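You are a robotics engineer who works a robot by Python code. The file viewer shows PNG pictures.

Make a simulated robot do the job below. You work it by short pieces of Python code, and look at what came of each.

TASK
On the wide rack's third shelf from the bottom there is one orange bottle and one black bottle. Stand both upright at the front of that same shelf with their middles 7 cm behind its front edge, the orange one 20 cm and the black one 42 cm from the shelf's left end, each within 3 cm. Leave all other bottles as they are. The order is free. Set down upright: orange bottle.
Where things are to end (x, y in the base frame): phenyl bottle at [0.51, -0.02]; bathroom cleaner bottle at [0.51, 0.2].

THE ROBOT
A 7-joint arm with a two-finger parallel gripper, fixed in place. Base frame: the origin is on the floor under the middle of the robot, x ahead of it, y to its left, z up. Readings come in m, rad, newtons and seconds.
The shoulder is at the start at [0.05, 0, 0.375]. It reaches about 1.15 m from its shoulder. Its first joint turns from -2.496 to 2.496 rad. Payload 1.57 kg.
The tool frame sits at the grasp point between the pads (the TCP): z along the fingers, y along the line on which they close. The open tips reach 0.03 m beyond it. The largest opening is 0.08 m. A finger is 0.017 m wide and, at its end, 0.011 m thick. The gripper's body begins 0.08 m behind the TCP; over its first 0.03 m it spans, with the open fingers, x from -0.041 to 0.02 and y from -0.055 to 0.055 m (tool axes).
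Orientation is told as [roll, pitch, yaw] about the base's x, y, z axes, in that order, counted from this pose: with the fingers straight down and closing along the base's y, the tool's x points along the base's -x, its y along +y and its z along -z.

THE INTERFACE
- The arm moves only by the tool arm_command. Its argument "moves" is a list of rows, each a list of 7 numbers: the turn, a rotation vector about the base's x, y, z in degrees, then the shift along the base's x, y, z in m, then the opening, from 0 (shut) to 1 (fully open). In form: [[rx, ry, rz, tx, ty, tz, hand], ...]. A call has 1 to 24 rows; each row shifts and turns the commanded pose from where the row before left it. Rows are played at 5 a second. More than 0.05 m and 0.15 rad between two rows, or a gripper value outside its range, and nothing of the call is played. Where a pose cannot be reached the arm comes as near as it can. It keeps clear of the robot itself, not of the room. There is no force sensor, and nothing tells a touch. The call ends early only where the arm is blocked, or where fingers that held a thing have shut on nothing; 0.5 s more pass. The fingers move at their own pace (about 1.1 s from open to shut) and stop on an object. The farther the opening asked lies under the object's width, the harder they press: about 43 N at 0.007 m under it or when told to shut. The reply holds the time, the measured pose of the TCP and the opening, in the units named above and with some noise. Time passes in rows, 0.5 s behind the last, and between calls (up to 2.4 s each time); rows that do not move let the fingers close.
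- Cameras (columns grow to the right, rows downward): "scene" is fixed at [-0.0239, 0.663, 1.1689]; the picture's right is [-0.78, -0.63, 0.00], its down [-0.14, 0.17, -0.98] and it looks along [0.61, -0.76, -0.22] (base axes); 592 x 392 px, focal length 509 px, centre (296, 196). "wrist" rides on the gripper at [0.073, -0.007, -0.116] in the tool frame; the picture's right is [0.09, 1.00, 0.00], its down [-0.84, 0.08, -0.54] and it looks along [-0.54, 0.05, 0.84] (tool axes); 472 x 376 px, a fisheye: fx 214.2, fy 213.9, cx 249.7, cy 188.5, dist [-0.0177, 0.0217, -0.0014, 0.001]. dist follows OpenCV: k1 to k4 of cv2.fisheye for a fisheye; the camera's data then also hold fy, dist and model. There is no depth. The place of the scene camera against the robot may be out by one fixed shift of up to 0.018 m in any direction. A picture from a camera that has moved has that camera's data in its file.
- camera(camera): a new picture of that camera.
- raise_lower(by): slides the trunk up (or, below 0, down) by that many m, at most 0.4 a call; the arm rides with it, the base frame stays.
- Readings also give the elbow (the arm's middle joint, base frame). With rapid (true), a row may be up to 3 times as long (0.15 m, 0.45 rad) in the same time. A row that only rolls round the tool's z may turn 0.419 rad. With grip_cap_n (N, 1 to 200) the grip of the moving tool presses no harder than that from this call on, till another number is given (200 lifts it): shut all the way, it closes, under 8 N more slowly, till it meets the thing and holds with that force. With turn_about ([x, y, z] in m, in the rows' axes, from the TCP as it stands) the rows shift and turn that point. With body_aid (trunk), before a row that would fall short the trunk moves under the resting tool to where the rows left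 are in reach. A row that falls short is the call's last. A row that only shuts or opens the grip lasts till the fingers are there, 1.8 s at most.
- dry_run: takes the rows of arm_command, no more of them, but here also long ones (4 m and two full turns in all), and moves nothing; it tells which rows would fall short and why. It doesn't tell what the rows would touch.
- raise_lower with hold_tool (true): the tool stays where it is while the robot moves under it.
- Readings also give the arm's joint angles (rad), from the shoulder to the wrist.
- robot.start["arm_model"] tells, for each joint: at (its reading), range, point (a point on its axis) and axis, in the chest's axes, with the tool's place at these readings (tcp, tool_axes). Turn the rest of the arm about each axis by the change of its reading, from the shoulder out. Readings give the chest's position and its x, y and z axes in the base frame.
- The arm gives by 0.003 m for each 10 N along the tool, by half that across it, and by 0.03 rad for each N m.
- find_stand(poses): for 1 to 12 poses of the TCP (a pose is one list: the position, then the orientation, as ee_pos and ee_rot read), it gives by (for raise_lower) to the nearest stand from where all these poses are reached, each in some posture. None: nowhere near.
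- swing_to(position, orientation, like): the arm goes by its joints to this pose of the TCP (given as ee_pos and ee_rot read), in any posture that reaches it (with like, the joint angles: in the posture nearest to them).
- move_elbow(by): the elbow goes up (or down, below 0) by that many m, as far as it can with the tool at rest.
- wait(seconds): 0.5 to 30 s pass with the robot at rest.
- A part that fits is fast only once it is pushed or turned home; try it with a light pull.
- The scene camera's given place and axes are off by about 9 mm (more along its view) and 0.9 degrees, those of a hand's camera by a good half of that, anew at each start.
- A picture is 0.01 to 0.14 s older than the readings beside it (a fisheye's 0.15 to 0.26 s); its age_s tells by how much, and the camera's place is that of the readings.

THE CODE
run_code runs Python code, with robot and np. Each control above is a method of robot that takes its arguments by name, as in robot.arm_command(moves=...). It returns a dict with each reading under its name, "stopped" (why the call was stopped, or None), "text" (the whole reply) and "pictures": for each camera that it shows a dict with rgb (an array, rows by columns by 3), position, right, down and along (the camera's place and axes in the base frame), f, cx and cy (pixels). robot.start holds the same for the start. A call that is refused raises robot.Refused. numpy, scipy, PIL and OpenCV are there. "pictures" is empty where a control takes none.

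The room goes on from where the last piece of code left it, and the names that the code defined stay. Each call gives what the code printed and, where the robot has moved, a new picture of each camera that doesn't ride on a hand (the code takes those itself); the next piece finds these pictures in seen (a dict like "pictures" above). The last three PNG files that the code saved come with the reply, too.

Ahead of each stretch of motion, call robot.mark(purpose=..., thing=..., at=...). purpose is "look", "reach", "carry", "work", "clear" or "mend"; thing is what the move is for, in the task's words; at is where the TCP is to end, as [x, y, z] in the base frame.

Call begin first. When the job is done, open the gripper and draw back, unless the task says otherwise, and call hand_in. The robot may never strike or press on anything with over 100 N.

Request:
begin()

```text
The code runs in /workdir/runs/start0.
time_s: 0.0
ee_pos: [0.3925, 0.0562, 0.7372]
ee_rot: [-0.002, -0.001, 0.0]
width: 0.0802
joint angles: [-0.113, -0.014, -0.023, 0.325, 0.049, 0.628, 0.127]
elbow: [0.154, 0.0245, 0.9916]
trunk travel left (down, up): [-0.095, 0.115]
chest position: [0.0013, -0.0, 0.4592]
chest axes: [[1.0, 0.0, -0.0004], [0.0, 1.0, -0.0012], [0.0004, 0.0012, 1.0]]
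at 0 s; pictures: scene
```

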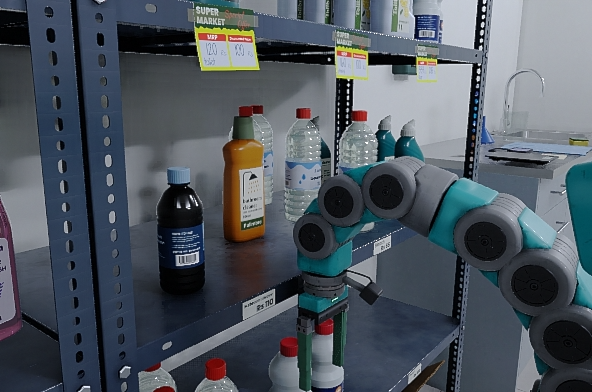

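```python
from PIL import Image
import json
s=robot.start
for k,v in s.items():
    if k!='pictures': print(k,':',v)
for k,p in s['pictures'].items():
    print(k,{a:b for a,b in p.items() if a!='rgb'})
r=robot.camera(camera='scene'); p=r['pictures']['scene']; sc0=p
Image.fromarray(p['rgb']).resize((1776,1176),Image.LANCZOS).save('scene.png')
r=robot.camera(camera='wrist'); w0=r['pictures']['wrist']
print({a:b for a,b in w0.items() if a!='rgb'})
Image.fromarray(w0['rgb']).resize((1416,1128),Image.LANCZOS).save('wrist.png')
```

```text
stopped : None
text : time_s: 0.0
ee_pos: [0.3925, 0.0562, 0.7372]
ee_rot: [-0.002, -0.001, 0.0]
width: 0.0802
joint angles: [-0.113, -0.014, -0.023, 0.325, 0.049, 0.628, 0.127]
elbow: [0.154, 0.0245, 0.9916]
trunk travel left (down, up): [-0.095, 0.115]
chest position: [0.0013, -0.0, 0.4592]
chest axes: [[1.0, 0.0, -0.0004], [0.0, 1.0, -0.0012], [0.0004, 0.0012, 1.0]]
time_s : 0.0
ee_pos : [0.3925, 0.0562, 0.7372]
ee_rot : [-0.002, -0.001, 0.0]
width : 0.0802
joint angles : [-0.113, -0.014, -0.023, 0.325, 0.049, 0.628, 0.127]
elbow : [0.154, 0.0245, 0.9916]
trunk travel left (down, up) : [-0.095, 0.115]
chest position : [0.0013, -0.0, 0.4592]
chest axes : [[1.0, 0.0, -0.0004], [0.0, 1.0, -0.0012], [0.0004, 0.0012, 1.0]]
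arm_model : {'at': [-0.1138, -0.01361, -0.02356, 0.32376, 0.04957, 0.62902, 0.12689], 'range': [[-2.46091, 2.46091], [-0.41888, 0.64577], [-0.62832, 0.62832], [-0.29671, 0.64577], [-2.86234, 2.86234], [-0.68068, 0.68068], [-3.00197, 3.00197]], 'point': [[0.0498, -0.0004, -0.0847], [0.0468, -0.0011, 0.1442], [0.0407, -0.0002, 0.288], [0.1544, 0.0238, 0.531], [0.2222, 0.0325, 0.5534], [0.3918, 0.0542, 0.4929], [0.3918, 0.0543, 0.4329]], 'axis': [[0.0004, 0.0012, -1.0], [-0.3409, 2.9806, 0.0034], [1.9853, 0.227, 0.0833], [-0.4462, 3.9708, -0.1837], [0.9425, 0.1203, 0.3118], [-0.381, 2.9757, 0.0033], [0.0007, 0.0012, -1.0]], 'slides': [False, False, False, False, False, False, False], 'tcp': [0.3919, 0.0545, 0.2779], 'tool_axes': [[-1.0, -0.0004, -0.0007], [-0.0004, 1.0, 0.0012], [0.0007, 0.0012, -1.0]]}
scene {'position': array([-0.0239,  0.663 ,  1.1689]), 'right': array([-0.7806, -0.6251,  0.    ]), 'down': array([-0.1379,  0.1723, -0.9753]), 'along': array([ 0.6097, -0.7613, -0.2207]), 'f': 509.3, 'cx': 296.0, 'cy': 196.0, 'age_s': 0.022}
wrist {'position': array([0.3178, 0.0484, 0.8517]), 'right': array([-0.0918,  0.9958, -0.0012]), 'down': array([0.837 , 0.0778, 0.5418]), 'along': array([ 0.5395,  0.0487, -0.8405]), 'f': 214.2, 'cx': 249.7, 'cy': 188.5, 'fy': 213.9, 'dist': array([-0.0177,  0.0217, -0.0014,  0.001 ]), 'model': 'fisheye', 'age_s': 0.16}
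{'position': array([0.3178, 0.0484, 0.8517]), 'right': array([-0.0918,  0.9958, -0.0012]), 'down': array([0.837 , 0.0778, 0.5418]), 'along': array([ 0.5395,  0.0487, -0.8405]), 'f': 214.2, 'cx': 249.7, 'cy': 188.5, 'fy': 213.9, 'dist': array([-0.0177,  0.0217, -0.0014,  0.001 ]), 'model': 'fisheye', 'age_s': 0.16}
at 0 s; pictures: scene.png, wrist.png
```

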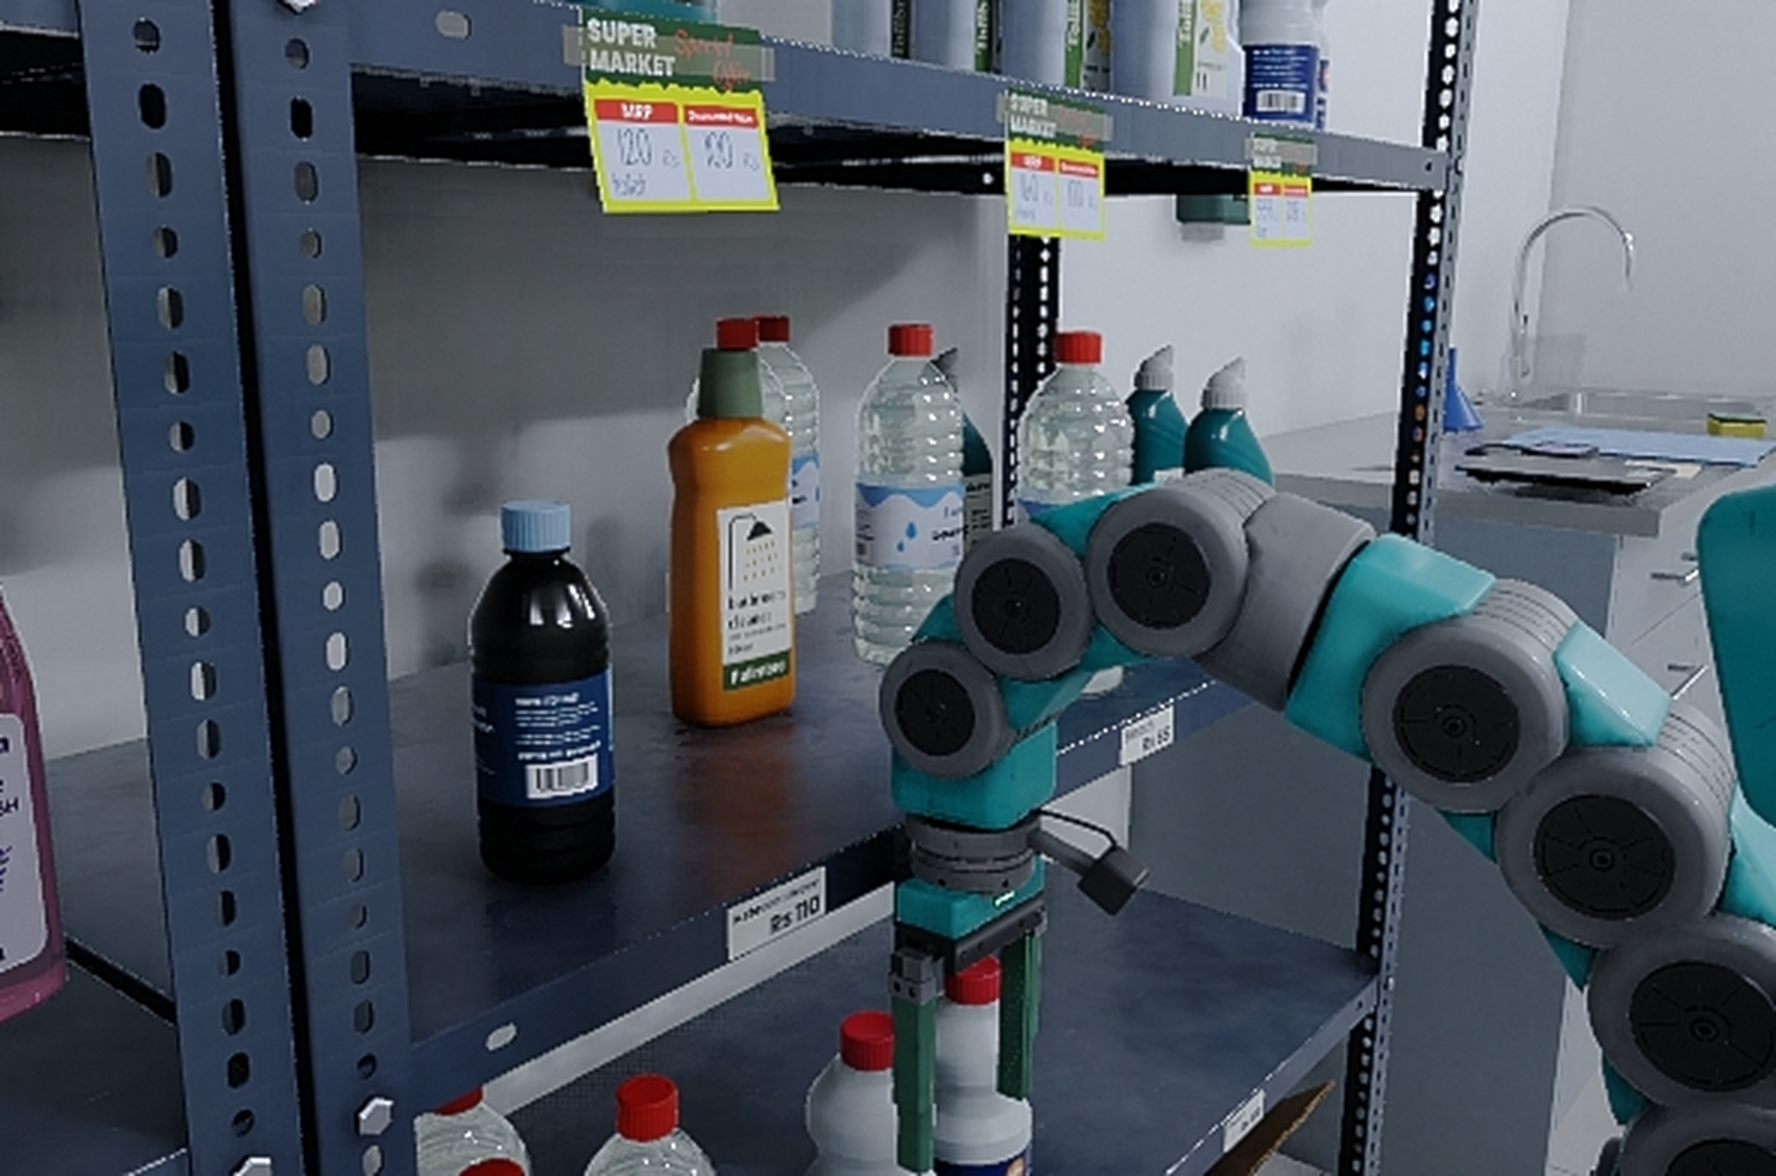

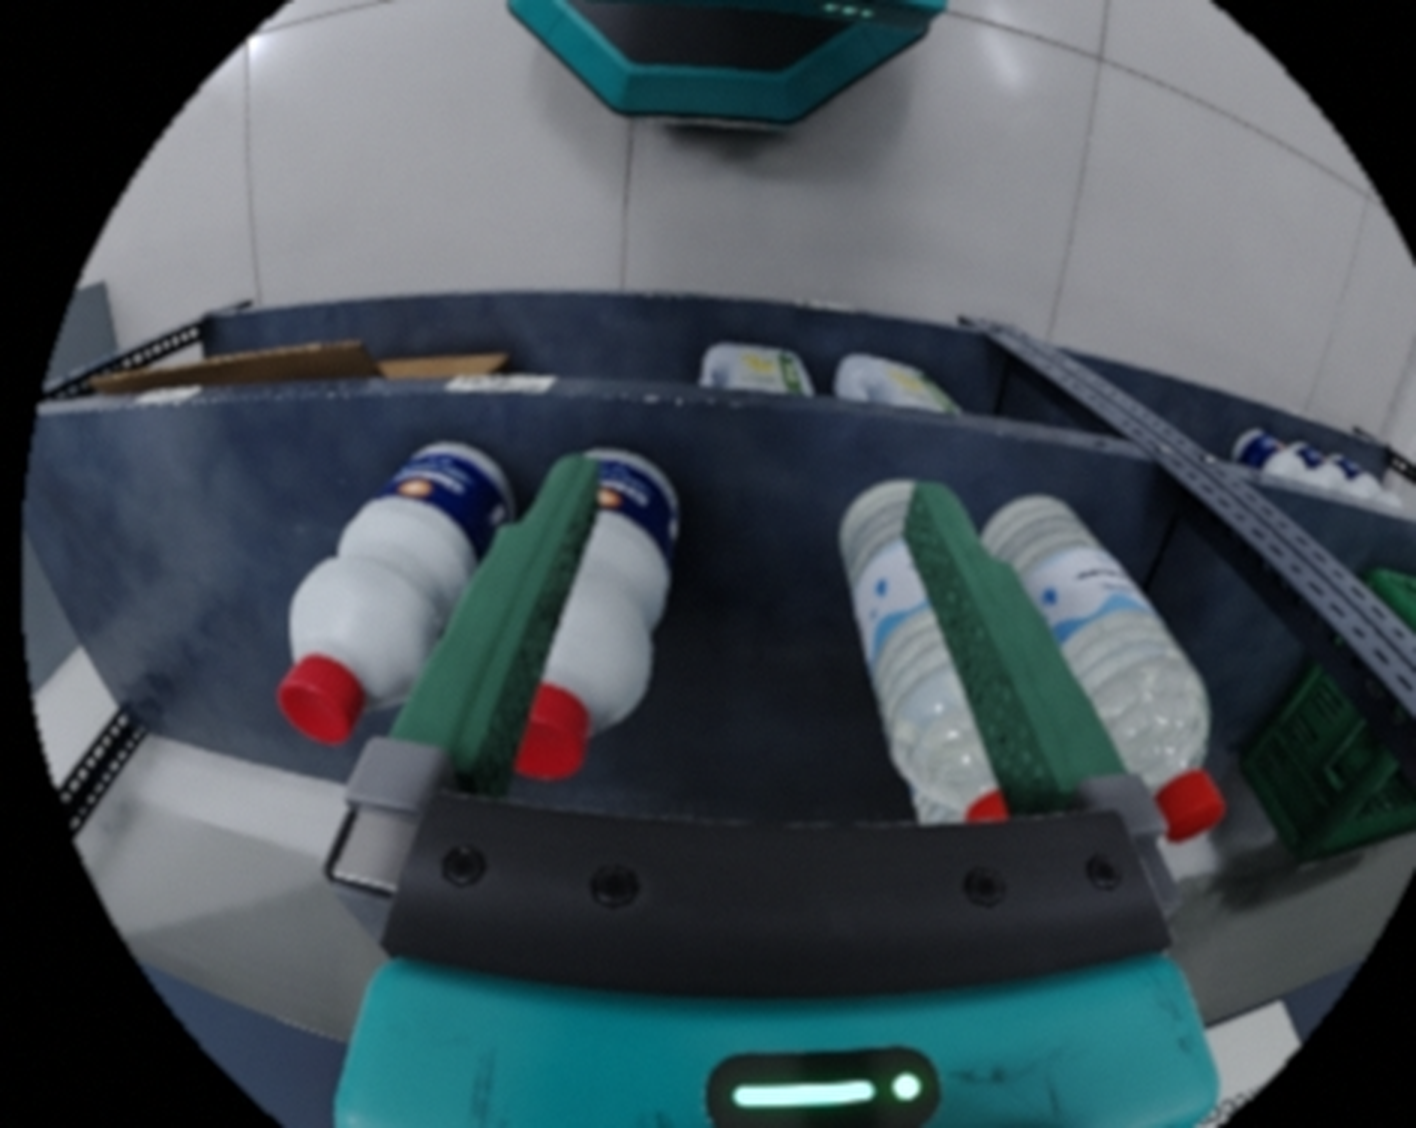

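```python
import cv2
from scipy.spatial.transform import Rotation as Rot
def ray(p,u,v):
    if p.get('model')=='fisheye':
        K=np.array([[p['f'],0,p['cx']],[0,p['fy'],p['cy']],[0,0,1]])
        xd=(u-p['cx'])/p['f']; yd=(v-p['cy'])/p['fy']; td=np.hypot(xd,yd); t=td
        k=p['dist']
        for i in range(30):
            t=t-(t*(1+k[0]*t**2+k[1]*t**4+k[2]*t**6+k[3]*t**8)-td)/(1+3*k[0]*t**2+5*k[1]*t**4+7*k[2]*t**6+9*k[3]*t**8)
        c=np.array([np.sin(t)*xd/td,np.sin(t)*yd/td,np.cos(t)])
    else:
        c=np.array([(u-p['cx'])/p['f'],(v-p['cy'])/p['f'],1])
    d=c[0]*np.array(p['right'])+c[1]*np.array(p['down'])+c[2]*np.array(p['along'])
    return np.array(p['position']),d/np.linalg.norm(d)
def hit(p,u,v,ax,val):
    o,d=ray(p,u,v); return o+d*(val-o[ax])/d[ax]
def proj(p,X):
    X=np.atleast_2d(X)-p['position']
    c=np.stack([X@p['right'],X@p['down'],X@p['along']],1)
    if p.get('model')=='fisheye':
        r=np.hypot(c[:,0],c[:,1]); t=np.arctan2(r,c[:,2]); k=p['dist']
        td=t*(1+k[0]*t**2+k[1]*t**4+k[2]*t**6+k[3]*t**8)
        return np.stack([p['cx']+p['f']*td*c[:,0]/r,p['cy']+p['fy']*td*c[:,1]/r],1)
    return np.stack([p['cx']+p['f']*c[:,0]/c[:,2],p['cy']+p['f']*c[:,1]/c[:,2]],1)
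np.set_printoptions(precision=4,suppress=True)
for n,(u,v) in dict(e1=(412,1045),e2=(727,908),e3=(890,830),e4=(1120,728),eb1=(415,1105),eb2=(890,880),up1=(352,65),up2=(1000,142),up3=(1420,187),upt=(780,42),upt2=(1420,147),tag1a=(605,212),tag1b=(778,208),tag2a=(1010,235),tag2b=(1105,237),post=(410,1000),post2=(352,100)).items():
    print(n,hit(sc0,u/3,v/3,0,0.44))
def crop(p,box,s,name):
    im=Image.fromarray(p['rgb']).crop(box); im.resize((im.width*s,im.height*s),Image.BICUBIC).save(name)
crop(sc0,(140,90,300,310),6,'c1.png')
```

```text
e1 [0.44   0.3686 0.876 ]
e2 [0.44   0.2017 0.8716]
e3 [0.44   0.0821 0.8723]
e4 [ 0.44   -0.1517  0.8683]
eb1 [0.44   0.3693 0.8514]
eb2 [0.44   0.0821 0.8446]
up1 [0.44   0.3635 1.2253]
up2 [ 0.44   -0.0081  1.219 ]
up3 [ 0.44   -0.607   1.2126]
upt [0.44   0.1572 1.2519]
upt2 [ 0.44   -0.6004  1.2436]
tag1a [0.44   0.2581 1.1803]
tag1b [0.44   0.16   1.1834]
tag2a [ 0.44   -0.0186  1.1726]
tag2b [ 0.44   -0.115   1.1718]
post [0.44   0.368  0.8942]
post2 [0.44   0.3644 1.2143]
at 0 s; pictures: c1.png
```

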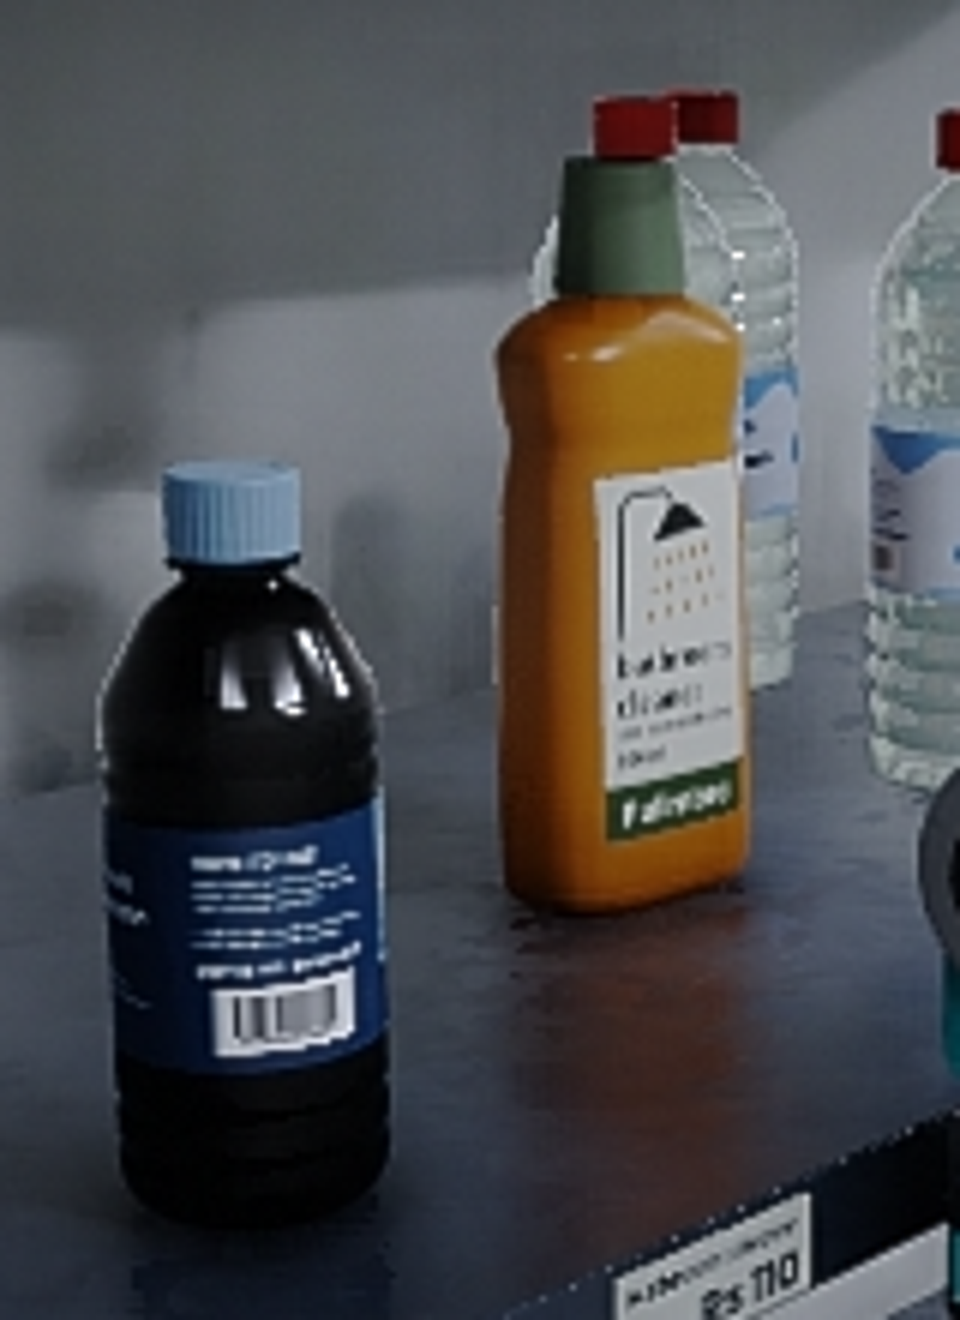

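```python
ZS=0.874
def c1(u,v): return 140+u/6,90+v/6
for n,uv in dict(bl_front=(255,1228),bl_l=(120,1165),bl_r=(390,1150),or_l=(503,885),or_c=(575,912),or_r=(748,872),or_f=(620,908),w3_l=(868,760)).items():
    print(n,hit(sc0,*c1(*uv),2,ZS))
for n,uv in dict(w3=(905,655),w4=(1080,685),w2=(790,605)).items():
    print(n,hit(sc0,uv[0]/3,uv[1]/3,2,ZS))
b=(hit(sc0,*c1(120,1165),2,ZS)+hit(sc0,*c1(390,1165),2,ZS))/2
print('black',b)
def onplane(p,u,v,c):
    o,d=ray(p,u,v); n=np.array(c)-o; n[2]=0; n/=np.linalg.norm(n)
    return o+d*((c-o)@n)/(d@n)
for n,uv in dict(top=(232,470),capl=(163,500),capr=(300,500),capb=(232,555),shl=(100,740),shr=(381,740),ll=(115,1050),lr=(391,1050)).items(): print(n,onplane(sc0,*c1(*uv),b))
o_=(hit(sc0,*c1(503,885),2,ZS)+hit(sc0,*c1(748,872),2,ZS))/2
print('orange',o_)
for n,uv in dict(top=(620,160),capl=(556,290),capr=(686,290),shl=(497,350),shr=(742,350),wl=(508,430),wr=(733,430),ll=(499,700),lr=(748,700)).items(): print(n,onplane(sc0,*c1(*uv),o_))
# lower shelf edges in the wrist picture
for uv in [(60,408),(300,395),(600,395),(900,415),(1130,450)]: print('shelf2',hit(w0,uv[0]/3,uv[1]/3,0,0.44))
for uv in [(230,313),(600,293),(950,320)]: print('shelf1',hit(w0,uv[0]/3,uv[1]/3,0,0.44))
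```

```text
bl_front [0.521  0.2393 0.874 ]
bl_l [0.5774 0.2356 0.874 ]
bl_r [0.5325 0.1873 0.874 ]
or_l [0.6727 0.0159 0.874 ]
or_c [0.6346 0.0213 0.874 ]
or_r [ 0.6207 -0.0438  0.874 ]
or_f [0.6264 0.0096 0.874 ]
w3_l [ 0.6802 -0.1759  0.874 ]
w3 [ 0.642  -0.1885  0.874 ]
w4 [ 0.5008 -0.2019  0.874 ]
w2 [ 0.8144 -0.2531  0.874 ]
black [0.5513 0.2147 0.874 ]
top [0.5494 0.2123 1.0483]
capl [0.5593 0.225  1.0418]
capr [0.54   0.2002 1.0405]
capb [0.55   0.2131 1.0279]
shl [0.5701 0.2389 0.9846]
shr [0.5298 0.1871 0.9807]
ll [0.5708 0.2397 0.9069]
lr [0.5302 0.1876 0.9012]
orange [ 0.6467 -0.014   0.874 ]
top [ 0.6444 -0.0162  1.1043]
capl [ 0.6591 -0.0017  1.0646]
capr [ 0.6306 -0.03    1.0642]
shl [0.6723 0.0114 1.0463]
shr [ 0.6184 -0.042   1.0452]
wl [0.6705 0.0096 1.0212]
wr [ 0.6207 -0.0398  1.02  ]
ll [0.6744 0.0134 0.9345]
lr [ 0.6182 -0.0422  0.9325]
shelf2 [ 0.44   -0.5904  0.4813]
shelf2 [ 0.44  -0.253  0.488]
shelf2 [ 0.44   -0.0312  0.4839]
shelf2 [0.44   0.155  0.4717]
shelf2 [0.44   0.3375 0.466 ]
shelf1 [ 0.44   -0.7019  0.0896]
shelf1 [ 0.44   -0.1183  0.0912]
shelf1 [0.44   0.3248 0.0245]
at 0 s; pictures: none, as the robot has not moved
```

```python
from scipy.interpolate import PchipInterpolator, CubicSpline
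from scipy.optimize import least_squares
R0=np.diag([-1.,1,-1])
def Rof(pitch,yaw): return Rot.from_euler('xyz',[0,-(90-pitch),yaw],degrees=True)
def state():
    r=robot.camera(camera='scene'); return r
r=state(); print({k:v for k,v in r.items() if k not in('pictures',)})
def path(wps,step=0.03,ang=6.5,ease=True):
    # wps: rows x,y,z,pitch,yaw ; returns sampled poses on a smooth curve
    W=np.array(wps,float)
    def cost(D): return np.maximum(np.linalg.norm(D[:,:3],axis=1)/step,np.hypot(D[:,3],D[:,4])/ang)
    t=np.r_[0,np.cumsum(cost(np.diff(W,axis=0)))]
    f=PchipInterpolator(t,W); tt=np.linspace(0,t[-1],600); P=f(tt)
    s=np.r_[0,np.cumsum(cost(np.diff(P,axis=0)))]
    n=int(np.ceil(s[-1]))+(2 if ease else 0)
    v=np.ones(n)
    if ease and n>=4: v[0]=0.45; v[1]=0.85; v[-1]=0.3; v[-2]=0.65
    u=np.cumsum(v)/v.sum()*s[-1]
    return f(np.interp(u,s,tt))
def rows_from(p0,Rr0,P,hand):
    rows=[]; p=np.array(p0,float); R=Rr0
    H=np.broadcast_to(hand,(len(P),))
    for q,h in zip(P,H):
        Rn=Rof(q[3],q[4]); rows.append([*np.degrees((Rn*R.inv()).as_rotvec()),*(q[:3]-p),float(h)]); p=q[:3]; R=Rn
    return [[float(x) for x in r] for r in rows]
p0=np.array(s['ee_pos']); Rs=Rot.from_euler('xyz',s['ee_rot'])
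P1=path([[*p0,90,0],[0.365,0.09,0.85,58,11],[0.38,0.135,0.945,32,21],[0.435,0.166,0.975,25,23]])
print(P1)
rows1=rows_from(p0,Rs,P1,1)
print(robot.dry_run(moves=rows1)['text'])
key=np.array([[0.365,0.09,0.85,58,11],[0.38,0.135,0.945,32,21],[0.435,0.166,0.975,25,23],[0.551,0.215,0.955,25,23],[0.51,-0.02,0.97,25,-2],[0.42,-0.017,1.0,25,-2],[0.42,0.09,1.08,5,-25],[0.55,0.047,1.083,0,-32],[0.647,-0.014,1.083,0,-32],[0.647,-0.014,1.1,0,-32],[0.51,0.2,1.083,0,-26],[0.41,0.25,1.083,0,-26]])
d=robot.dry_run(moves=rows_from(p0,Rs,key,1)); print(d)
```

```text
{'stopped': None, 'text': 'taken', 'taken': ''}
[[ 0.3883  0.0582  0.7465 87.3017  0.8737]
 [ 0.3811  0.0624  0.7642 82.2133  2.5499]
 [ 0.3743  0.0682  0.7852 76.2409  4.5637]
 [ 0.3693  0.0747  0.8062 70.2831  6.6201]
 [ 0.3662  0.0818  0.8273 64.3393  8.7169]
 [ 0.365   0.0895  0.8485 58.4089 10.8513]
 [ 0.3657  0.0974  0.8696 52.5138 13.0808]
 [ 0.3676  0.106   0.8905 46.656  15.4067]
 [ 0.3708  0.1156  0.9116 40.8037 17.7469]
 [ 0.376   0.1273  0.9335 34.9195 20.0047]
 [ 0.388   0.1426  0.9543 29.7373 21.7013]
 [ 0.4111  0.155   0.9666 26.8252 22.567 ]
 [ 0.4274  0.1625  0.9725 25.5069 22.8989]
 [ 0.435   0.166   0.975  25.     23.    ]]
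every row is in reach
{'stopped': None, 'text': "would fall short: row 7 (row 7: the arm would meet the robot's body; short by 0.066 m and 0.279 rad; the last pose is in reach with the trunk moved by -0.05 m; with body_aid the robot looks for a place from which the rows are in reach)", 'would fall short': "row 7 (row 7: the arm would meet the robot's body; short by 0.066 m and 0.279 rad; the last pose is in reach with the trunk moved by -0.05 m; with body_aid the robot looks for a place from which the rows are in reach)", 'pictures': {}}
at 0 s; pictures: scene
```

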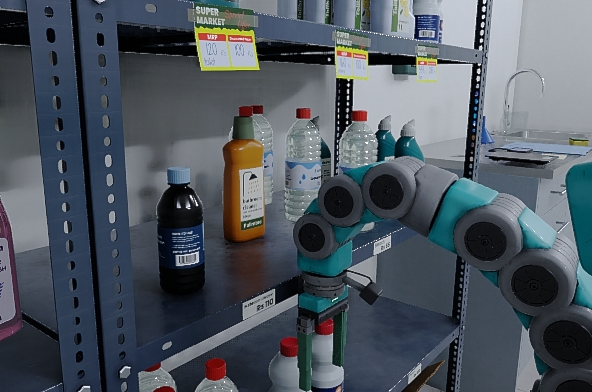

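```python
am=s['arm_model']; CH=np.array(s['chest position'])
def fk(q,dz=0):
    R=np.eye(3); t=np.zeros(3); pts=[]
    for i in range(7):
        a=np.array(am['axis'][i]); p=np.array(am['point'][i])
        pts.append(R@p+t+CH+[0,0,dz])
        Ri=Rot.from_rotvec(a*(q[i]-am['at'][i])).as_matrix()
        t=t+R@(p-Ri@p); R=R@Ri
    return R@np.array(am['tcp'])+t+CH+[0,0,dz], R@np.array(am['tool_axes']).T, np.array(pts)
rg=np.array(am['range'])
def ik(pose,q0,dz=0):
    Rt=Rof(pose[3],pose[4]); w=np.linalg.norm(am['axis'],axis=1)
    def f(q):
        p,R,_=fk(q,dz); return np.r_[(p-pose[:3])*10,(Rot.from_matrix(R)*Rt.inv()).as_rotvec()*2,0.02*w*(q-q0)]
    o=least_squares(f,np.clip(q0,rg[:,0]+1e-4,rg[:,1]-1e-4),bounds=(rg[:,0],rg[:,1])); return o.x,np.linalg.norm(o.fun[:6])
for dz in (0,-0.05,-0.09):
    q=np.array(am['at']); print('dz',dz)
    for k in key:
        q,e=ik(k,q,dz); pts=fk(q,dz)[2]; print(k,np.round(q,2),round(e,3),'elb',np.round(pts[3],2),'wr',np.round(pts[5],2))
print(robot.find_stand(poses=[[*map(float,k[:3]),*map(float,Rof(k[3],k[4]).as_euler('xyz') if k[3]>0 else [0,-np.pi/2,np.radians(k[4])])] for k in key]))
```

```text
dz 0
[ 0.365  0.09   0.85  58.    11.   ] [-0.19  0.2   0.63  0.57  0.97  0.68  1.97] 1.021 elb [ 0.31 -0.18  0.72] wr [0.39 0.05 0.67]
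[ 0.38   0.135  0.945 32.    21.   ] [-0.61  0.08  0.63  0.43  1.26  0.68  2.34] 1.508 elb [ 0.32 -0.09  0.78] wr [0.45 0.12 0.81]
[ 0.435  0.166  0.975 25.    23.   ] [-0.55  0.37  0.14  0.01  2.86  0.68  3.  ] 0.906 elb [0.42 0.14 0.66] wr [0.56 0.2  0.84]
[ 0.551  0.215  0.955 25.    23.   ] [-0.47  0.38  0.1   0.07  2.86  0.68  3.  ] 1.387 elb [0.42 0.13 0.64] wr [0.61 0.21 0.78]
[ 0.51 -0.02  0.97 25.   -2.  ] [-0.07  0.37  0.13  0.03  2.86  0.68  3.  ] 1.055 elb [ 0.44 -0.03  0.65] wr [ 0.62 -0.05  0.82]
[ 0.42  -0.017  1.    25.    -2.   ] [-0.21  0.34  0.19  0.01  2.86  0.68  3.  ] 0.793 elb [ 0.43 -0.01  0.69] wr [ 0.57 -0.03  0.88]
[  0.42   0.09   1.08   5.   -25.  ] [ 0.19  0.27 -0.03  0.04  2.69  0.68  2.73] 0.866 elb [ 0.41 -0.05  0.77] wr [ 0.54 -0.01  0.97]
[  0.55    0.047   1.083   0.    -32.   ] [0.27 0.27 0.01 0.1  2.49 0.68 2.55] 1.577 elb [ 0.4  -0.1   0.77] wr [ 0.58 -0.08  0.94]
[  0.647  -0.014   1.083   0.    -32.   ] [0.31 0.28 0.03 0.14 2.49 0.68 2.5 ] 2.172 elb [ 0.4  -0.12  0.77] wr [ 0.6  -0.13  0.89]
[  0.647  -0.014   1.1     0.    -32.   ] [0.3  0.27 0.02 0.15 2.51 0.68 2.51] 2.217 elb [ 0.39 -0.12  0.77] wr [ 0.6  -0.13  0.9 ]
[  0.51    0.2     1.083   0.    -26.   ] [0.01 0.25 0.02 0.11 2.32 0.68 2.42] 1.375 elb [ 0.4  -0.01  0.8 ] wr [0.57 0.06 0.95]
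[  0.41    0.25    1.083   0.    -26.   ] [-0.07  0.23  0.    0.09  2.3   0.68  2.45] 0.894 elb [0.39 0.02 0.82] wr [0.53 0.11 1.  ]
dz -0.05
[ 0.365  0.09   0.85  58.    11.   ] [-0.26  0.15  0.63  0.55  1.13  0.68  2.09] 0.902 elb [ 0.31 -0.17  0.7 ] wr [0.4  0.05 0.67]
[ 0.38   0.135  0.945 32.    21.   ] [-0.78  0.05  0.63  0.37  1.42  0.68  2.53] 1.328 elb [ 0.32 -0.05  0.75] wr [0.46 0.13 0.82]
[ 0.435  0.166  0.975 25.    23.   ] [-0.62  0.33  0.17  0.05  2.86  0.68  3.  ] 0.88 elb [0.4  0.15 0.65] wr [0.56 0.2  0.83]
[ 0.551  0.215  0.955 25.    23.   ] [-0.52  0.35  0.13  0.1   2.86  0.68  3.  ] 1.403 elb [0.41 0.14 0.64] wr [0.6  0.21 0.77]
[ 0.51 -0.02  0.97 25.   -2.  ] [-0.14  0.33  0.16  0.07  2.86  0.68  3.  ] 1.046 elb [ 0.43 -0.02  0.65] wr [ 0.61 -0.04  0.81]
[ 0.42  -0.017  1.    25.    -2.   ] [-0.24  0.3   0.19  0.04  2.86  0.68  3.  ] 0.743 elb [ 0.42 -0.    0.68] wr [ 0.57 -0.03  0.87]
[  0.42   0.09   1.08   5.   -25.  ] [ 0.15  0.24 -0.    0.08  2.67  0.68  2.73] 0.993 elb [ 0.39 -0.05  0.76] wr [ 0.53 -0.01  0.96]
[  0.55    0.047   1.083   0.    -32.   ] [0.24 0.24 0.02 0.13 2.5  0.68 2.55] 1.715 elb [ 0.38 -0.09  0.76] wr [ 0.57 -0.08  0.91]
[  0.647  -0.014   1.083   0.    -32.   ] [0.3  0.25 0.02 0.17 2.54 0.68 2.52] 2.313 elb [ 0.38 -0.11  0.74] wr [ 0.59 -0.12  0.86]
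[  0.647  -0.014   1.1     0.    -32.   ] [0.31 0.25 0.01 0.18 2.57 0.68 2.53] 2.368 elb [ 0.38 -0.11  0.75] wr [ 0.59 -0.12  0.87]
[  0.51    0.2     1.083   0.    -26.   ] [-0.    0.22  0.03  0.14  2.34  0.68  2.41] 1.54 elb [ 0.38 -0.01  0.78] wr [0.56 0.05 0.93]
[  0.41    0.25    1.083   0.    -26.   ] [-0.11  0.19  0.03  0.13  2.27  0.68  2.44] 1.065 elb [0.36 0.02 0.8 ] wr [0.51 0.11 0.97]
dz -0.09
[ 0.365  0.09   0.85  58.    11.   ] [-0.34  0.11  0.63  0.52  1.25  0.68  2.18] 0.788 elb [ 0.3  -0.15  0.68] wr [0.42 0.06 0.67]
[ 0.38   0.135  0.945 32.    21.   ] [-0.7   0.31  0.21  0.04  2.86  0.68  3.  ] 0.577 elb [0.39 0.16 0.63] wr [0.53 0.19 0.82]
[ 0.435  0.166  0.975 25.    23.   ] [-0.63  0.3   0.17  0.08  2.86  0.68  3.  ] 0.883 elb [0.39 0.15 0.65] wr [0.55 0.21 0.82]
[ 0.551  0.215  0.955 25.    23.   ] [-0.54  0.32  0.14  0.13  2.86  0.68  3.  ] 1.438 elb [0.4  0.14 0.63] wr [0.59 0.21 0.76]
[ 0.51 -0.02  0.97 25.   -2.  ] [-0.16  0.3   0.16  0.09  2.86  0.68  3.  ] 1.061 elb [ 0.42 -0.02  0.64] wr [ 0.6  -0.03  0.8 ]
[ 0.42  -0.017  1.    25.    -2.   ] [-0.23  0.27  0.18  0.07  2.86  0.68  3.  ] 0.733 elb [ 0.41 -0.    0.67] wr [ 0.56 -0.02  0.86]
[  0.42   0.09   1.08   5.   -25.  ] [0.13 0.21 0.01 0.11 2.65 0.68 2.72] 1.118 elb [ 0.37 -0.04  0.75] wr [ 0.52 -0.01  0.94]
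[  0.55    0.047   1.083   0.    -32.   ] [0.25 0.22 0.02 0.16 2.53 0.68 2.55] 1.85 elb [ 0.37 -0.09  0.74] wr [ 0.56 -0.08  0.89]
[  0.647  -0.014   1.083   0.    -32.   ] [0.31 0.24 0.01 0.18 2.59 0.67 2.54] 2.446 elb [ 0.38 -0.11  0.72] wr [ 0.58 -0.12  0.84]
[  0.647  -0.014   1.1     0.    -32.   ] [0.31 0.23 0.   0.18 2.61 0.66 2.55] 2.506 elb [ 0.37 -0.1   0.73] wr [ 0.58 -0.11  0.85]
[  0.51    0.2     1.083   0.    -26.   ] [0.02 0.2  0.01 0.16 2.39 0.67 2.42] 1.697 elb [ 0.37 -0.01  0.76] wr [0.55 0.05 0.91]
[  0.41    0.25    1.083   0.    -26.   ] [-0.08  0.17  0.01  0.16  2.32  0.68  2.42] 1.234 elb [0.34 0.02 0.79] wr [0.5  0.11 0.95]
{'stopped': None, 'text': 'by: None', 'by': None, 'pictures': {}}
at 0 s; pictures: scene
```

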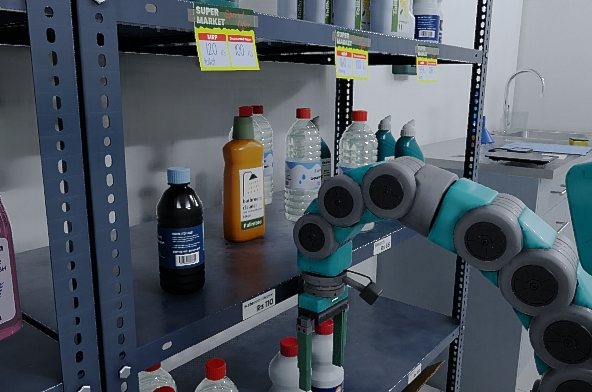

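```python
def ik(pose,q0,dz=0):
    Rt=Rof(pose[3],pose[4])*Rot.from_matrix(R0); w=np.linalg.norm(am['axis'],axis=1)
    def f(q):
        p,R,_=fk(q,dz); return np.r_[(p-pose[:3])*10,(Rot.from_matrix(R)*Rt.inv()).as_rotvec()*2,0.02*w*(q-q0)]
    o=least_squares(f,np.clip(q0,rg[:,0]+1e-4,rg[:,1]-1e-4),bounds=(rg[:,0],rg[:,1])); return o.x,np.linalg.norm(o.fun[:6])
for dz in (0,-0.09):
    q=np.array(am['at']); print('dz',dz)
    for k in key:
        q,e=ik(k,q,dz); pts=fk(q,dz)[2]; print(k,np.round(q,2),round(e,3),'elb',np.round(pts[3],2),'wr',np.round(pts[5],2))
def pose6(k): return [*map(float,k[:3]),0.,float(-np.radians(90-k[3])),float(np.radians(k[4]))]
for k in key: print(k,robot.find_stand(poses=[pose6(k)])['by'])
```

```text
dz 0
[ 0.365  0.09   0.85  58.    11.   ] [-0.22 -0.13 -0.04  0.34  0.06  0.53  0.04] 0.0 elb [0.02 0.01 1.  ] wr [0.25 0.07 1.03]
[ 0.38   0.135  0.945 32.    21.   ] [-0.3  -0.16 -0.02  0.33  0.1   0.43 -0.04] 0.0 elb [-0.01 -0.01  1.  ] wr [0.21 0.07 1.06]
[ 0.435  0.166  0.975 25.    23.   ] [-0.31 -0.11 -0.02  0.3   0.12  0.39 -0.05] 0.0 elb [0.04 0.01 1.01] wr [0.26 0.09 1.07]
[ 0.551  0.215  0.955 25.    23.   ] [-0.31 -0.01 -0.03  0.22  0.12  0.38 -0.03] 0.0 elb [0.15 0.05 0.99] wr [0.37 0.14 1.05]
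[ 0.51 -0.02  0.97 25.   -2.  ] [-0.   -0.08  0.02  0.27 -0.06  0.38  0.01] 0.0 elb [ 0.08 -0.01  1.  ] wr [ 0.32 -0.01  1.06]
[ 0.42  -0.017  1.    25.    -2.   ] [-0.   -0.15  0.01  0.29 -0.05  0.43  0.01] 0.0 elb [-0. -0.  1.] wr [ 0.23 -0.01  1.09]
[  0.42   0.09   1.08   5.   -25.  ] [ 0.01 -0.14 -0.33  0.21 -0.05  0.46  0.62] 0.0 elb [0.03 0.15 0.96] wr [0.23 0.18 1.1 ]
[  0.55    0.047   1.083   0.    -32.   ] [ 0.19 -0.03 -0.34  0.12 -0.24  0.46  0.74] 0.0 elb [0.17 0.13 0.94] wr [0.37 0.16 1.08]
[  0.647  -0.014   1.083   0.    -32.   ] [-0.06  0.13 -0.16 -0.01 -0.71  0.49  0.46] 0.039 elb [0.3  0.09 0.9 ] wr [0.46 0.1  1.08]
[  0.647  -0.014   1.1     0.    -32.   ] [-0.07  0.13 -0.15 -0.01 -0.7   0.48  0.43] 0.13 elb [0.3  0.09 0.9 ] wr [0.46 0.09 1.09]
[  0.51    0.2     1.083   0.    -26.   ] [-0.26  0.11 -0.32 -0.05 -0.79  0.64  0.55] 0.0 elb [0.23 0.2  0.88] wr [0.32 0.29 1.08]
[  0.41    0.25    1.083   0.    -26.   ] [-0.18  0.01 -0.42 -0.01 -0.47  0.68  0.73] 0.002 elb [0.14 0.2  0.9 ] wr [0.22 0.34 1.08]
dz -0.09
[ 0.365  0.09   0.85  58.    11.   ] [-0.19 -0.1  -0.03  0.23  0.07  0.66  0.05] 0.0 elb [0.05 0.02 0.92] wr [0.25 0.07 1.03]
[ 0.38   0.135  0.945 32.    21.   ] [-0.26 -0.12 -0.02  0.21  0.13  0.56 -0.02] 0.0 elb [0.03 0.   0.92] wr [0.21 0.07 1.06]
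[ 0.435  0.166  0.975 25.    23.   ] [-0.27 -0.08 -0.02  0.16  0.15  0.53 -0.02] 0.0 elb [0.08 0.02 0.91] wr [0.26 0.09 1.07]
[ 0.551  0.215  0.955 25.    23.   ] [-0.31  0.05 -0.03  0.03  0.1   0.57  0.03] 0.001 elb [0.22 0.07 0.87] wr [0.37 0.14 1.05]
[ 0.51 -0.02  0.97 25.   -2.  ] [-0.06 -0.04  0.02  0.13 -0.11  0.53 -0.  ] 0.0 elb [ 0.13 -0.01  0.91] wr [ 0.32 -0.01  1.06]
[ 0.42  -0.017  1.    25.    -2.   ] [-0.06 -0.1   0.01  0.14 -0.1   0.57  0.  ] 0.0 elb [ 0.06 -0.01  0.92] wr [ 0.23 -0.01  1.09]
[  0.42   0.09   1.08   5.   -25.  ] [-0.17 -0.   -0.22 -0.01 -0.54  0.65  0.35] 0.014 elb [0.15 0.12 0.87] wr [0.23 0.18 1.1 ]
[  0.55    0.047   1.083   0.    -32.   ] [-0.18  0.07 -0.18 -0.01 -0.74  0.53  0.39] 0.255 elb [0.23 0.12 0.84] wr [0.35 0.15 1.05]
[  0.647  -0.014   1.083   0.    -32.   ] [-0.02  0.11 -0.14 -0.02 -0.61  0.45  0.36] 0.541 elb [0.29 0.07 0.83] wr [0.43 0.07 1.02]
[  0.647  -0.014   1.1     0.    -32.   ] [-0.02  0.11 -0.13 -0.02 -0.59  0.44  0.34] 0.641 elb [0.28 0.07 0.83] wr [0.43 0.07 1.02]
[  0.51    0.2     1.083   0.    -26.   ] [-0.59  0.09 -0.19  0.02 -1.02  0.53  0.49] 0.433 elb [0.18 0.2  0.83] wr [0.3  0.26 1.03]
[  0.41    0.25    1.083   0.    -26.   ] [-1.    0.09 -0.16  0.06 -1.38  0.56  0.55] 0.388 elb [0.1  0.23 0.84] wr [0.2  0.31 1.04]
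[ 0.365  0.09   0.85  58.    11.   ] 0.0
[ 0.38   0.135  0.945 32.    21.   ] 0.0
[ 0.435  0.166  0.975 25.    23.   ] 0.0
[ 0.551  0.215  0.955 25.    23.   ] 0.1
[ 0.51 -0.02  0.97 25.   -2.  ] 0.0
[ 0.42  -0.017  1.    25.    -2.   ] 0.0
[  0.42   0.09   1.08   5.   -25.  ] None
[  0.55    0.047   1.083   0.    -32.   ] 0.1
[  0.647  -0.014   1.083   0.    -32.   ] 0.1
[  0.647  -0.014   1.1     0.    -32.   ] 0.1
[  0.51    0.2     1.083   0.    -26.   ] 0.1
[  0.41    0.25    1.083   0.    -26.   ] None
at 0 s; pictures: scene
```

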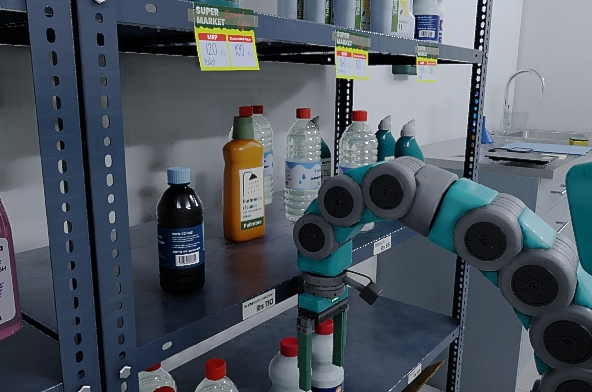

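```python
def Rx(a): return Rot.from_rotvec([a,0,0]).as_matrix()
def Ry(a): return Rot.from_rotvec([0,a,0]).as_matrix()
def Rz(a): return Rot.from_rotvec([0,0,a]).as_matrix()
def fk(q,dz=0):
    p=CH+np.array([0.0498,0,dz]); R=Rz(-q[0]); pts=[p]
    def adv(L):
        nonlocal p; p=p+R[:,2]*L; pts.append(p)
    for i in range(3): R=R@Ry(q[1]); adv(.072)
    for i in range(2): R=R@Rx(q[2]); adv(.072)
    for i in range(4): R=R@Ry(q[3]); adv(.072)
    R=R@Rz(q[4]); adv(.0635)
    for L in(.072,.072,.06): R=R@Ry(q[5]); adv(L)
    R=R@Rz(q[6]); adv(.155)
    return p,R,np.array(pts)
p,R,pts=fk(am['at']); print(p,R,pts,sep='\n')
for dz in (0,0.1):
    q=np.array(am['at']); print('dz',dz)
    for k in key:
        q,e=ik(k,q,dz); pts=fk(q,dz)[2]; print(k,np.round(q,2),round(e,3),'minx',np.round(pts[pts[:,0].argmin()],2),'elb',np.round(pts[8],2),'wr',np.round(pts[10],2))
print([hit(sc0,u,v,1,yy) for u,v in[(567,175),(580,270)] for yy in (0.1,0.15)])
```

```text
[0.3938 0.0554 0.7368]
[[-1.     -0.0004  0.    ]
 [-0.0004  1.      0.    ]
 [-0.      0.     -1.    ]]
[[ 0.0511  0.      0.4592]
 [ 0.0501 -0.0001  0.5312]
 [ 0.0482 -0.0003  0.6032]
 [ 0.0453 -0.0007  0.6751]
 [ 0.0421  0.0007  0.747 ]
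 [ 0.0388  0.0037  0.8189]
 [ 0.0585  0.0092  0.8879]
 [ 0.0989  0.0165  0.947 ]
 [ 0.1561  0.025   0.99  ]
 [ 0.224   0.0337  1.0124]
 [ 0.2838  0.0414  1.0322]
 [ 0.3518  0.0501  1.01  ]
 [ 0.3938  0.0554  0.9518]
 [ 0.3938  0.0554  0.8918]
 [ 0.3938  0.0554  0.7368]]
dz 0
[ 0.365  0.09   0.85  58.    11.   ] [-0.22 -0.13 -0.04  0.35  0.06  0.52  0.04] 0.0 minx [-0.06 -0.01  0.87] elb [0.01 0.01 1.  ] wr [0.12 0.04 1.07]
[ 0.38   0.135  0.945 32.    21.   ] [-0.31 -0.16 -0.03  0.38  0.1   0.37 -0.05] 0.0 minx [-0.09 -0.04  0.86] elb [-0.03 -0.01  0.99] wr [0.08 0.02 1.06]
[ 0.435  0.166  0.975 25.    23.   ] [-0.33 -0.13 -0.02  0.36  0.12  0.31 -0.07] 0.0 minx [-0.05 -0.03  0.87] elb [ 0.01 -0.    1.  ] wr [0.12 0.04 1.06]
[ 0.551  0.215  0.955 25.    23.   ] [-0.33 -0.03 -0.03  0.32  0.13  0.28 -0.06] 0.0 minx [ 0.02 -0.    0.82] elb [0.12 0.04 1.  ] wr [0.24 0.09 1.05]
[ 0.51 -0.02  0.97 25.   -2.  ] [ 0.03 -0.1   0.01  0.35 -0.02  0.3   0.  ] 0.0 minx [-0.03  0.    0.81] elb [ 0.05 -0.    1.  ] wr [ 0.17 -0.01  1.06]
[ 0.42  -0.017  1.    25.    -2.   ] [ 0.03 -0.15  0.01  0.34 -0.02  0.36  0.  ] 0.0 minx [-0.08  0.    0.87] elb [-0.02 -0.    1.  ] wr [ 0.08 -0.01  1.08]
[  0.42   0.09   1.08   5.   -25.  ] [ 0.14 -0.15 -0.32  0.28  0.07  0.35  0.53] 0.0 minx [-0.06  0.08  0.78] elb [-0.    0.18  0.95] wr [0.09 0.2  1.05]
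[  0.55    0.047   1.083   0.    -32.   ] [ 0.38 -0.07 -0.36  0.23 -0.01  0.31  0.7 ] 0.0 minx [0.02 0.04 0.74] elb [0.13 0.18 0.95] wr [0.24 0.19 1.03]
[  0.647  -0.014   1.083   0.    -32.   ] [ 0.51  0.02 -0.33  0.17 -0.1   0.3   0.72] 0.0 minx [0.05 0.   0.46] elb [0.23 0.12 0.96] wr [0.33 0.13 1.04]
[  0.647  -0.014   1.1     0.    -32.   ] [ 0.5   0.04 -0.31  0.13 -0.14  0.33  0.69] 0.0 minx [0.05 0.   0.46] elb [0.23 0.11 0.96] wr [0.34 0.13 1.05]
[  0.51    0.2     1.083   0.    -26.   ] [ 0.26 -0.05 -0.41  0.14 -0.03  0.42  0.81] 0.0 minx [0.03 0.04 0.74] elb [0.11 0.22 0.94] wr [0.19 0.29 1.03]
[  0.41    0.25    1.083   0.    -26.   ] [ 0.17 -0.09 -0.43  0.12  0.01  0.49  0.81] 0.0 minx [-0.    0.09  0.78] elb [0.04 0.25 0.93] wr [0.09 0.33 1.02]
dz 0.1
[ 0.365  0.09   0.85  58.    11.   ] [-0.27 -0.16 -0.05  0.47  0.06  0.39  0.05] 0.0 minx [-0.09 -0.02  0.96] elb [-0.    0.01  1.07] wr [0.13 0.04 1.09]
[ 0.38   0.135  0.945 32.    21.   ] [-0.37 -0.21 -0.03  0.5   0.07  0.26 -0.03] 0.0 minx [-0.12 -0.06  0.94] elb [-0.05 -0.02  1.06] wr [0.08 0.02 1.08]
[ 0.435  0.166  0.975 25.    23.   ] [-0.39 -0.17 -0.02  0.48  0.07  0.2  -0.05] 0.0 minx [-0.08 -0.05  0.96] elb [-0.   -0.01  1.07] wr [0.12 0.04 1.09]
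[ 0.551  0.215  0.955 25.    23.   ] [-0.39 -0.06 -0.02  0.43  0.08  0.15 -0.05] 0.0 minx [-0.   -0.02  0.91] elb [0.12 0.04 1.07] wr [0.24 0.09 1.08]
[ 0.51 -0.02  0.97 25.   -2.  ] [ 0.04 -0.13  0.01  0.47 -0.    0.18 -0.01] 0.0 minx [-0.06  0.    0.9 ] elb [ 0.04 -0.    1.07] wr [ 0.17 -0.01  1.08]
[ 0.42  -0.017  1.    25.    -2.   ] [ 0.05 -0.2   0.01  0.47 -0.    0.24 -0.01] 0.0 minx [-0.12  0.01  0.95] elb [-0.05  0.    1.06] wr [ 0.08 -0.    1.1 ]
[  0.42   0.09   1.08   5.   -25.  ] [-0.1  -0.19 -0.48  0.4   0.2   0.27  0.61] 0.0 minx [-0.1   0.13  0.89] elb [-0.03  0.2   0.99] wr [0.09 0.21 1.07]
[  0.55    0.047   1.083   0.    -32.   ] [ 0.24 -0.12 -0.49  0.35  0.17  0.21  0.77] 0.0 minx [-0.01  0.05  0.83] elb [0.11 0.22 0.99] wr [0.24 0.21 1.05]
[  0.647  -0.014   1.083   0.    -32.   ] [ 0.47 -0.05 -0.45  0.3   0.12  0.18  0.79] 0.0 minx [0.03 0.01 0.77] elb [0.21 0.17 1.01] wr [0.33 0.15 1.06]
[  0.647  -0.014   1.1     0.    -32.   ] [ 0.49 -0.04 -0.43  0.28  0.1   0.2   0.77] 0.0 minx [0.03 0.01 0.77] elb [0.21 0.16 1.02] wr [0.33 0.15 1.07]
[  0.51    0.2     1.083   0.    -26.   ] [ 0.14 -0.12 -0.55  0.27  0.2   0.32  0.88] 0.0 minx [-0.02  0.11  0.86] elb [0.07 0.26 0.97] wr [0.18 0.3  1.04]
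[  0.41    0.25    1.083   0.    -26.   ] [ 0.   -0.16 -0.58  0.25  0.24  0.4   0.89] 0.0 minx [-0.06  0.11  0.84] elb [-0.    0.28  0.95] wr [0.08 0.34 1.03]
[array([0.0784, 0.1   , 1.0766]), array([0.0693, 0.15  , 1.0848]), array([0.0562, 0.1   , 0.9808]), array([0.0491, 0.15  , 0.9975])]
at 0 s; pictures: none, as the robot has not moved
```

```python
def test(keys):
    d=robot.dry_run(moves=rows_from(p0,Rs,np.array(keys,float),1)); return d['text']
base=[[0.365,0.09,0.85,58,11],[0.38,0.135,0.945,32,21],[0.435,0.166,0.975,25,23],[0.551,0.215,0.955,25,23],[0.51,-0.02,0.96,25,-2],[0.435,-0.017,0.99,25,-2]]
O=np.array([0.647,-0.014,1.083])
def dirv(pi,ya): 
    pi,ya=np.radians([pi,ya]); return np.array([np.cos(pi)*np.cos(ya),np.cos(pi)*np.sin(ya),-np.sin(pi)])
for pi in (0,8):
  for ya in(-28,-33):
    for yf in (-25,-15,-5):
        G=np.array([0.51,0.2,1.083])
        ks=base+[[0.45,0.045,1.06,12,-8],[0.51,0.055,1.09,pi,-20],[*(O-0.08*dirv(pi,ya)),pi,ya],[*O,pi,ya],[*(O+[0,0,.015]),pi,ya],[0.585,0.1,1.098,pi,(ya+yf)/2],[*G,pi,yf],[*(G-0.08*dirv(pi,yf)),pi,yf]]
        print(pi,ya,yf,test(ks)[:220])
```

```text
0 -28 -25 would fall short: row 13 (row 13: the arm would meet the robot's body; short by 0.011 m and 0.0 rad; the last pose is in reach with the trunk moved by -0.05 m; with body_aid the robot looks for a place from which the row
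0 -28 -15 would fall short: row 14 (row 14: the arm would meet the robot's body; short by 0.077 m and 0.0 rad; no clear posture reaches the last pose from here; it does with the tool turned by [0.052, 0.175, -0.192] rad about the 
0 -28 -5 would fall short: row 13 (row 13: the arm would meet the robot's body; short by 0.008 m and 0.017 rad; the last pose is in reach with the trunk moved by 0.05 m; with body_aid the robot looks for a place from which the ro
0 -33 -25 would fall short: row 13 (row 13: the arm would meet the robot's body; short by 0.011 m and 0.0 rad; the last pose is in reach with the trunk moved by -0.05 m; with body_aid the robot looks for a place from which the row
0 -33 -15 would fall short: row 14 (row 14: the arm would meet the robot's body; short by 0.078 m and 0.0 rad; no clear posture reaches the last pose from here; it does with the tool turned by [0.052, 0.175, -0.192] rad about the 
0 -33 -5 would fall short: row 13 (row 13: the arm would meet the robot's body; short by 0.008 m and 0.017 rad; the last pose is in reach with the trunk moved by 0.05 m; with body_aid the robot looks for a place from which the ro
8 -28 -25 every row is in reach
8 -28 -15 would fall short: row 14 (row 14: the arm would meet the robot's body; short by 0.07 m and 0.0 rad; the last pose is in reach with the trunk moved by -0.05 m; with body_aid the robot looks for a place from which the rows
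8 -28 -5 would fall short: row 14 (row 14: the arm would meet the robot's body; short by 0.07 m and 0.0 rad; the last pose is in reach with the trunk moved by 0.05 m; with body_aid the robot looks for a place from which the rows 
8 -33 -25 every row is in reach
8 -33 -15 would fall short: row 14 (row 14: the arm would meet the robot's body; short by 0.07 m and 0.0 rad; the last pose is in reach with the trunk moved by -0.05 m; with body_aid the robot looks for a place from which the rows
8 -33 -5 would fall short: row 14 (row 14: the arm would meet the robot's body; short by 0.07 m and 0.0 rad; the last pose is in reach with the trunk moved by 0.05 m; with body_aid the robot looks for a place from which the rows
at 0 s; pictures: scene
```

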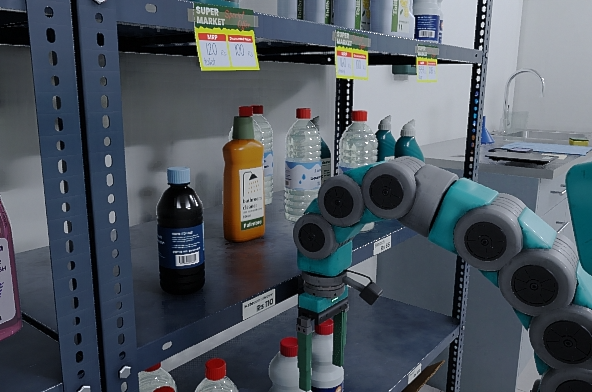

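```python
import re
def short(t):
    if t.startswith('every'): return 'ok'
    m=re.search(r'row (\d+): ([^;]*); short by ([\d.]+) m',t); return f"r{m[1]}:{m[2][-8:]}:{m[3]}" if m else t[:80]
for zz in (1.078,1.09):
  for pi in (5,8,11,14):
    ya=-31; out=[]
    for yf in (-31,-27,-23,-19,-10,0,10):
        G=np.array([0.51,0.2,zz]); O[2]=zz
        ks=base+[[0.45,0.045,1.06,15,-8],[0.51,0.055,1.09,pi,-20],[*(O-0.08*dirv(pi,ya)),pi,ya],[*O,pi,ya],[*(O+[0,0,.012]),pi,ya],[0.585,0.1,zz+.012,pi,(ya+yf)/2],[0.52,0.19,zz+.012,pi,yf],[*G,pi,yf],[*(G-0.04*dirv(pi,yf)),pi,yf],[*(G-0.08*dirv(pi,yf)),pi,yf]]
        out.append(f"{yf}:{short(test(ks))}")
    print(zz,pi,out)
```

```text
1.078 5 ['-31:ok', "-27:r16:t's body:0.026", "-23:r15:t's body:0.029", "-19:r15:t's body:0.039", "-10:r15:t's body:0.04", "0:r15:t's body:0.027", '10:ok']
1.078 8 ['-31:ok', '-27:ok', "-23:r16:t's body:0.04", "-19:r15:t's body:0.02", "-10:r15:t's body:0.03", "0:r15:t's body:0.01", '10:ok']
1.078 11 ['-31:ok', '-27:ok', '-23:ok', "-19:r16:t's body:0.037", "-10:r15:t's body:0.029", "0:r16:t's body:0.04", '10:ok']
1.078 14 ['-31:r16: posture:0.031', '-27:ok', '-23:ok', '-19:ok', "-10:r15:t's body:0.01", "0:r16:t's body:0.04", '10:ok']
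1.09 5 ['-31:ok', '-27:ok', "-23:r15:t's body:0.01", "-19:r15:t's body:0.027", "-10:r15:t's body:0.037", "0:r15:t's body:0.027", '10:ok']
1.09 8 ['-31:ok', '-27:ok', '-23:ok', "-19:r15:t's body:0.007", "-10:r15:t's body:0.029", "0:r15:t's body:0.017", '10:ok']
1.09 11 ['-31:ok', '-27:ok', '-23:ok', "-19:r16:t's body:0.019", "-10:r15:t's body:0.02", "0:r15:t's body:0.007", '10:ok']
1.09 14 ['-31:r13: posture:0.062', '-27:r16: posture:0.02', '-23:ok', '-19:ok', '-10:ok', '0:ok', '10:ok']
at 0 s; pictures: scene
```

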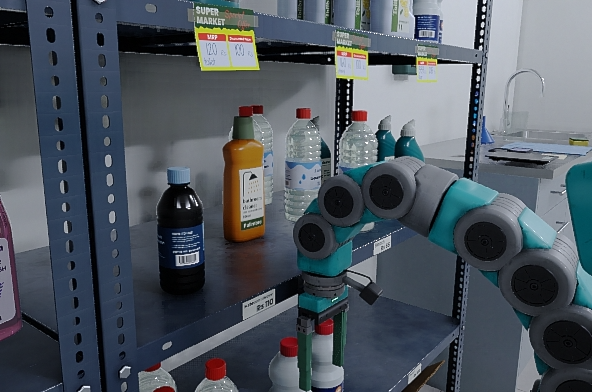

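```python
log=[]
def shot(r,name='wrist.png'):
    w=robot.camera(camera='wrist')['pictures']['wrist']; c=robot.camera(camera='scene')['pictures']['scene']
    log.append((r,w,c))
    Image.fromarray(w['rgb']).resize((1416,1128),Image.LANCZOS).save(name)
    Image.fromarray(c['rgb']).resize((1776,1176),Image.LANCZOS).save('scene.png')
    return w,c
robot.mark(purpose='reach',thing='black bottle',at=[0.551,0.215,0.955])
r=robot.arm_command(moves=rows1); print(r['text'])
cur=P1[-1].copy()
w1,sc1=shot(r)
```

```text
time_s: 3.9
ee_pos: [0.4338, 0.1651, 0.9747]
ee_rot: [-0.001, -1.135, 0.402]
width: 0.0802
joint angles: [-0.333, -0.127, -0.019, 0.363, 0.115, 0.314, -0.068]
elbow: [0.0101, -0.0014, 0.9979]
joints allow a turn about the tool's z of: [0.873, -3.665]
trunk travel left (down, up): [-0.095, 0.115]
chest position: [0.0009, -0.0001, 0.4592]
chest axes: [[1.0, 0.0, 0.0005], [0.0, 1.0, -0.0011], [-0.0005, 0.0011, 1.0]]
at 4 s; pictures: scene, wrist.png, scene.png
```

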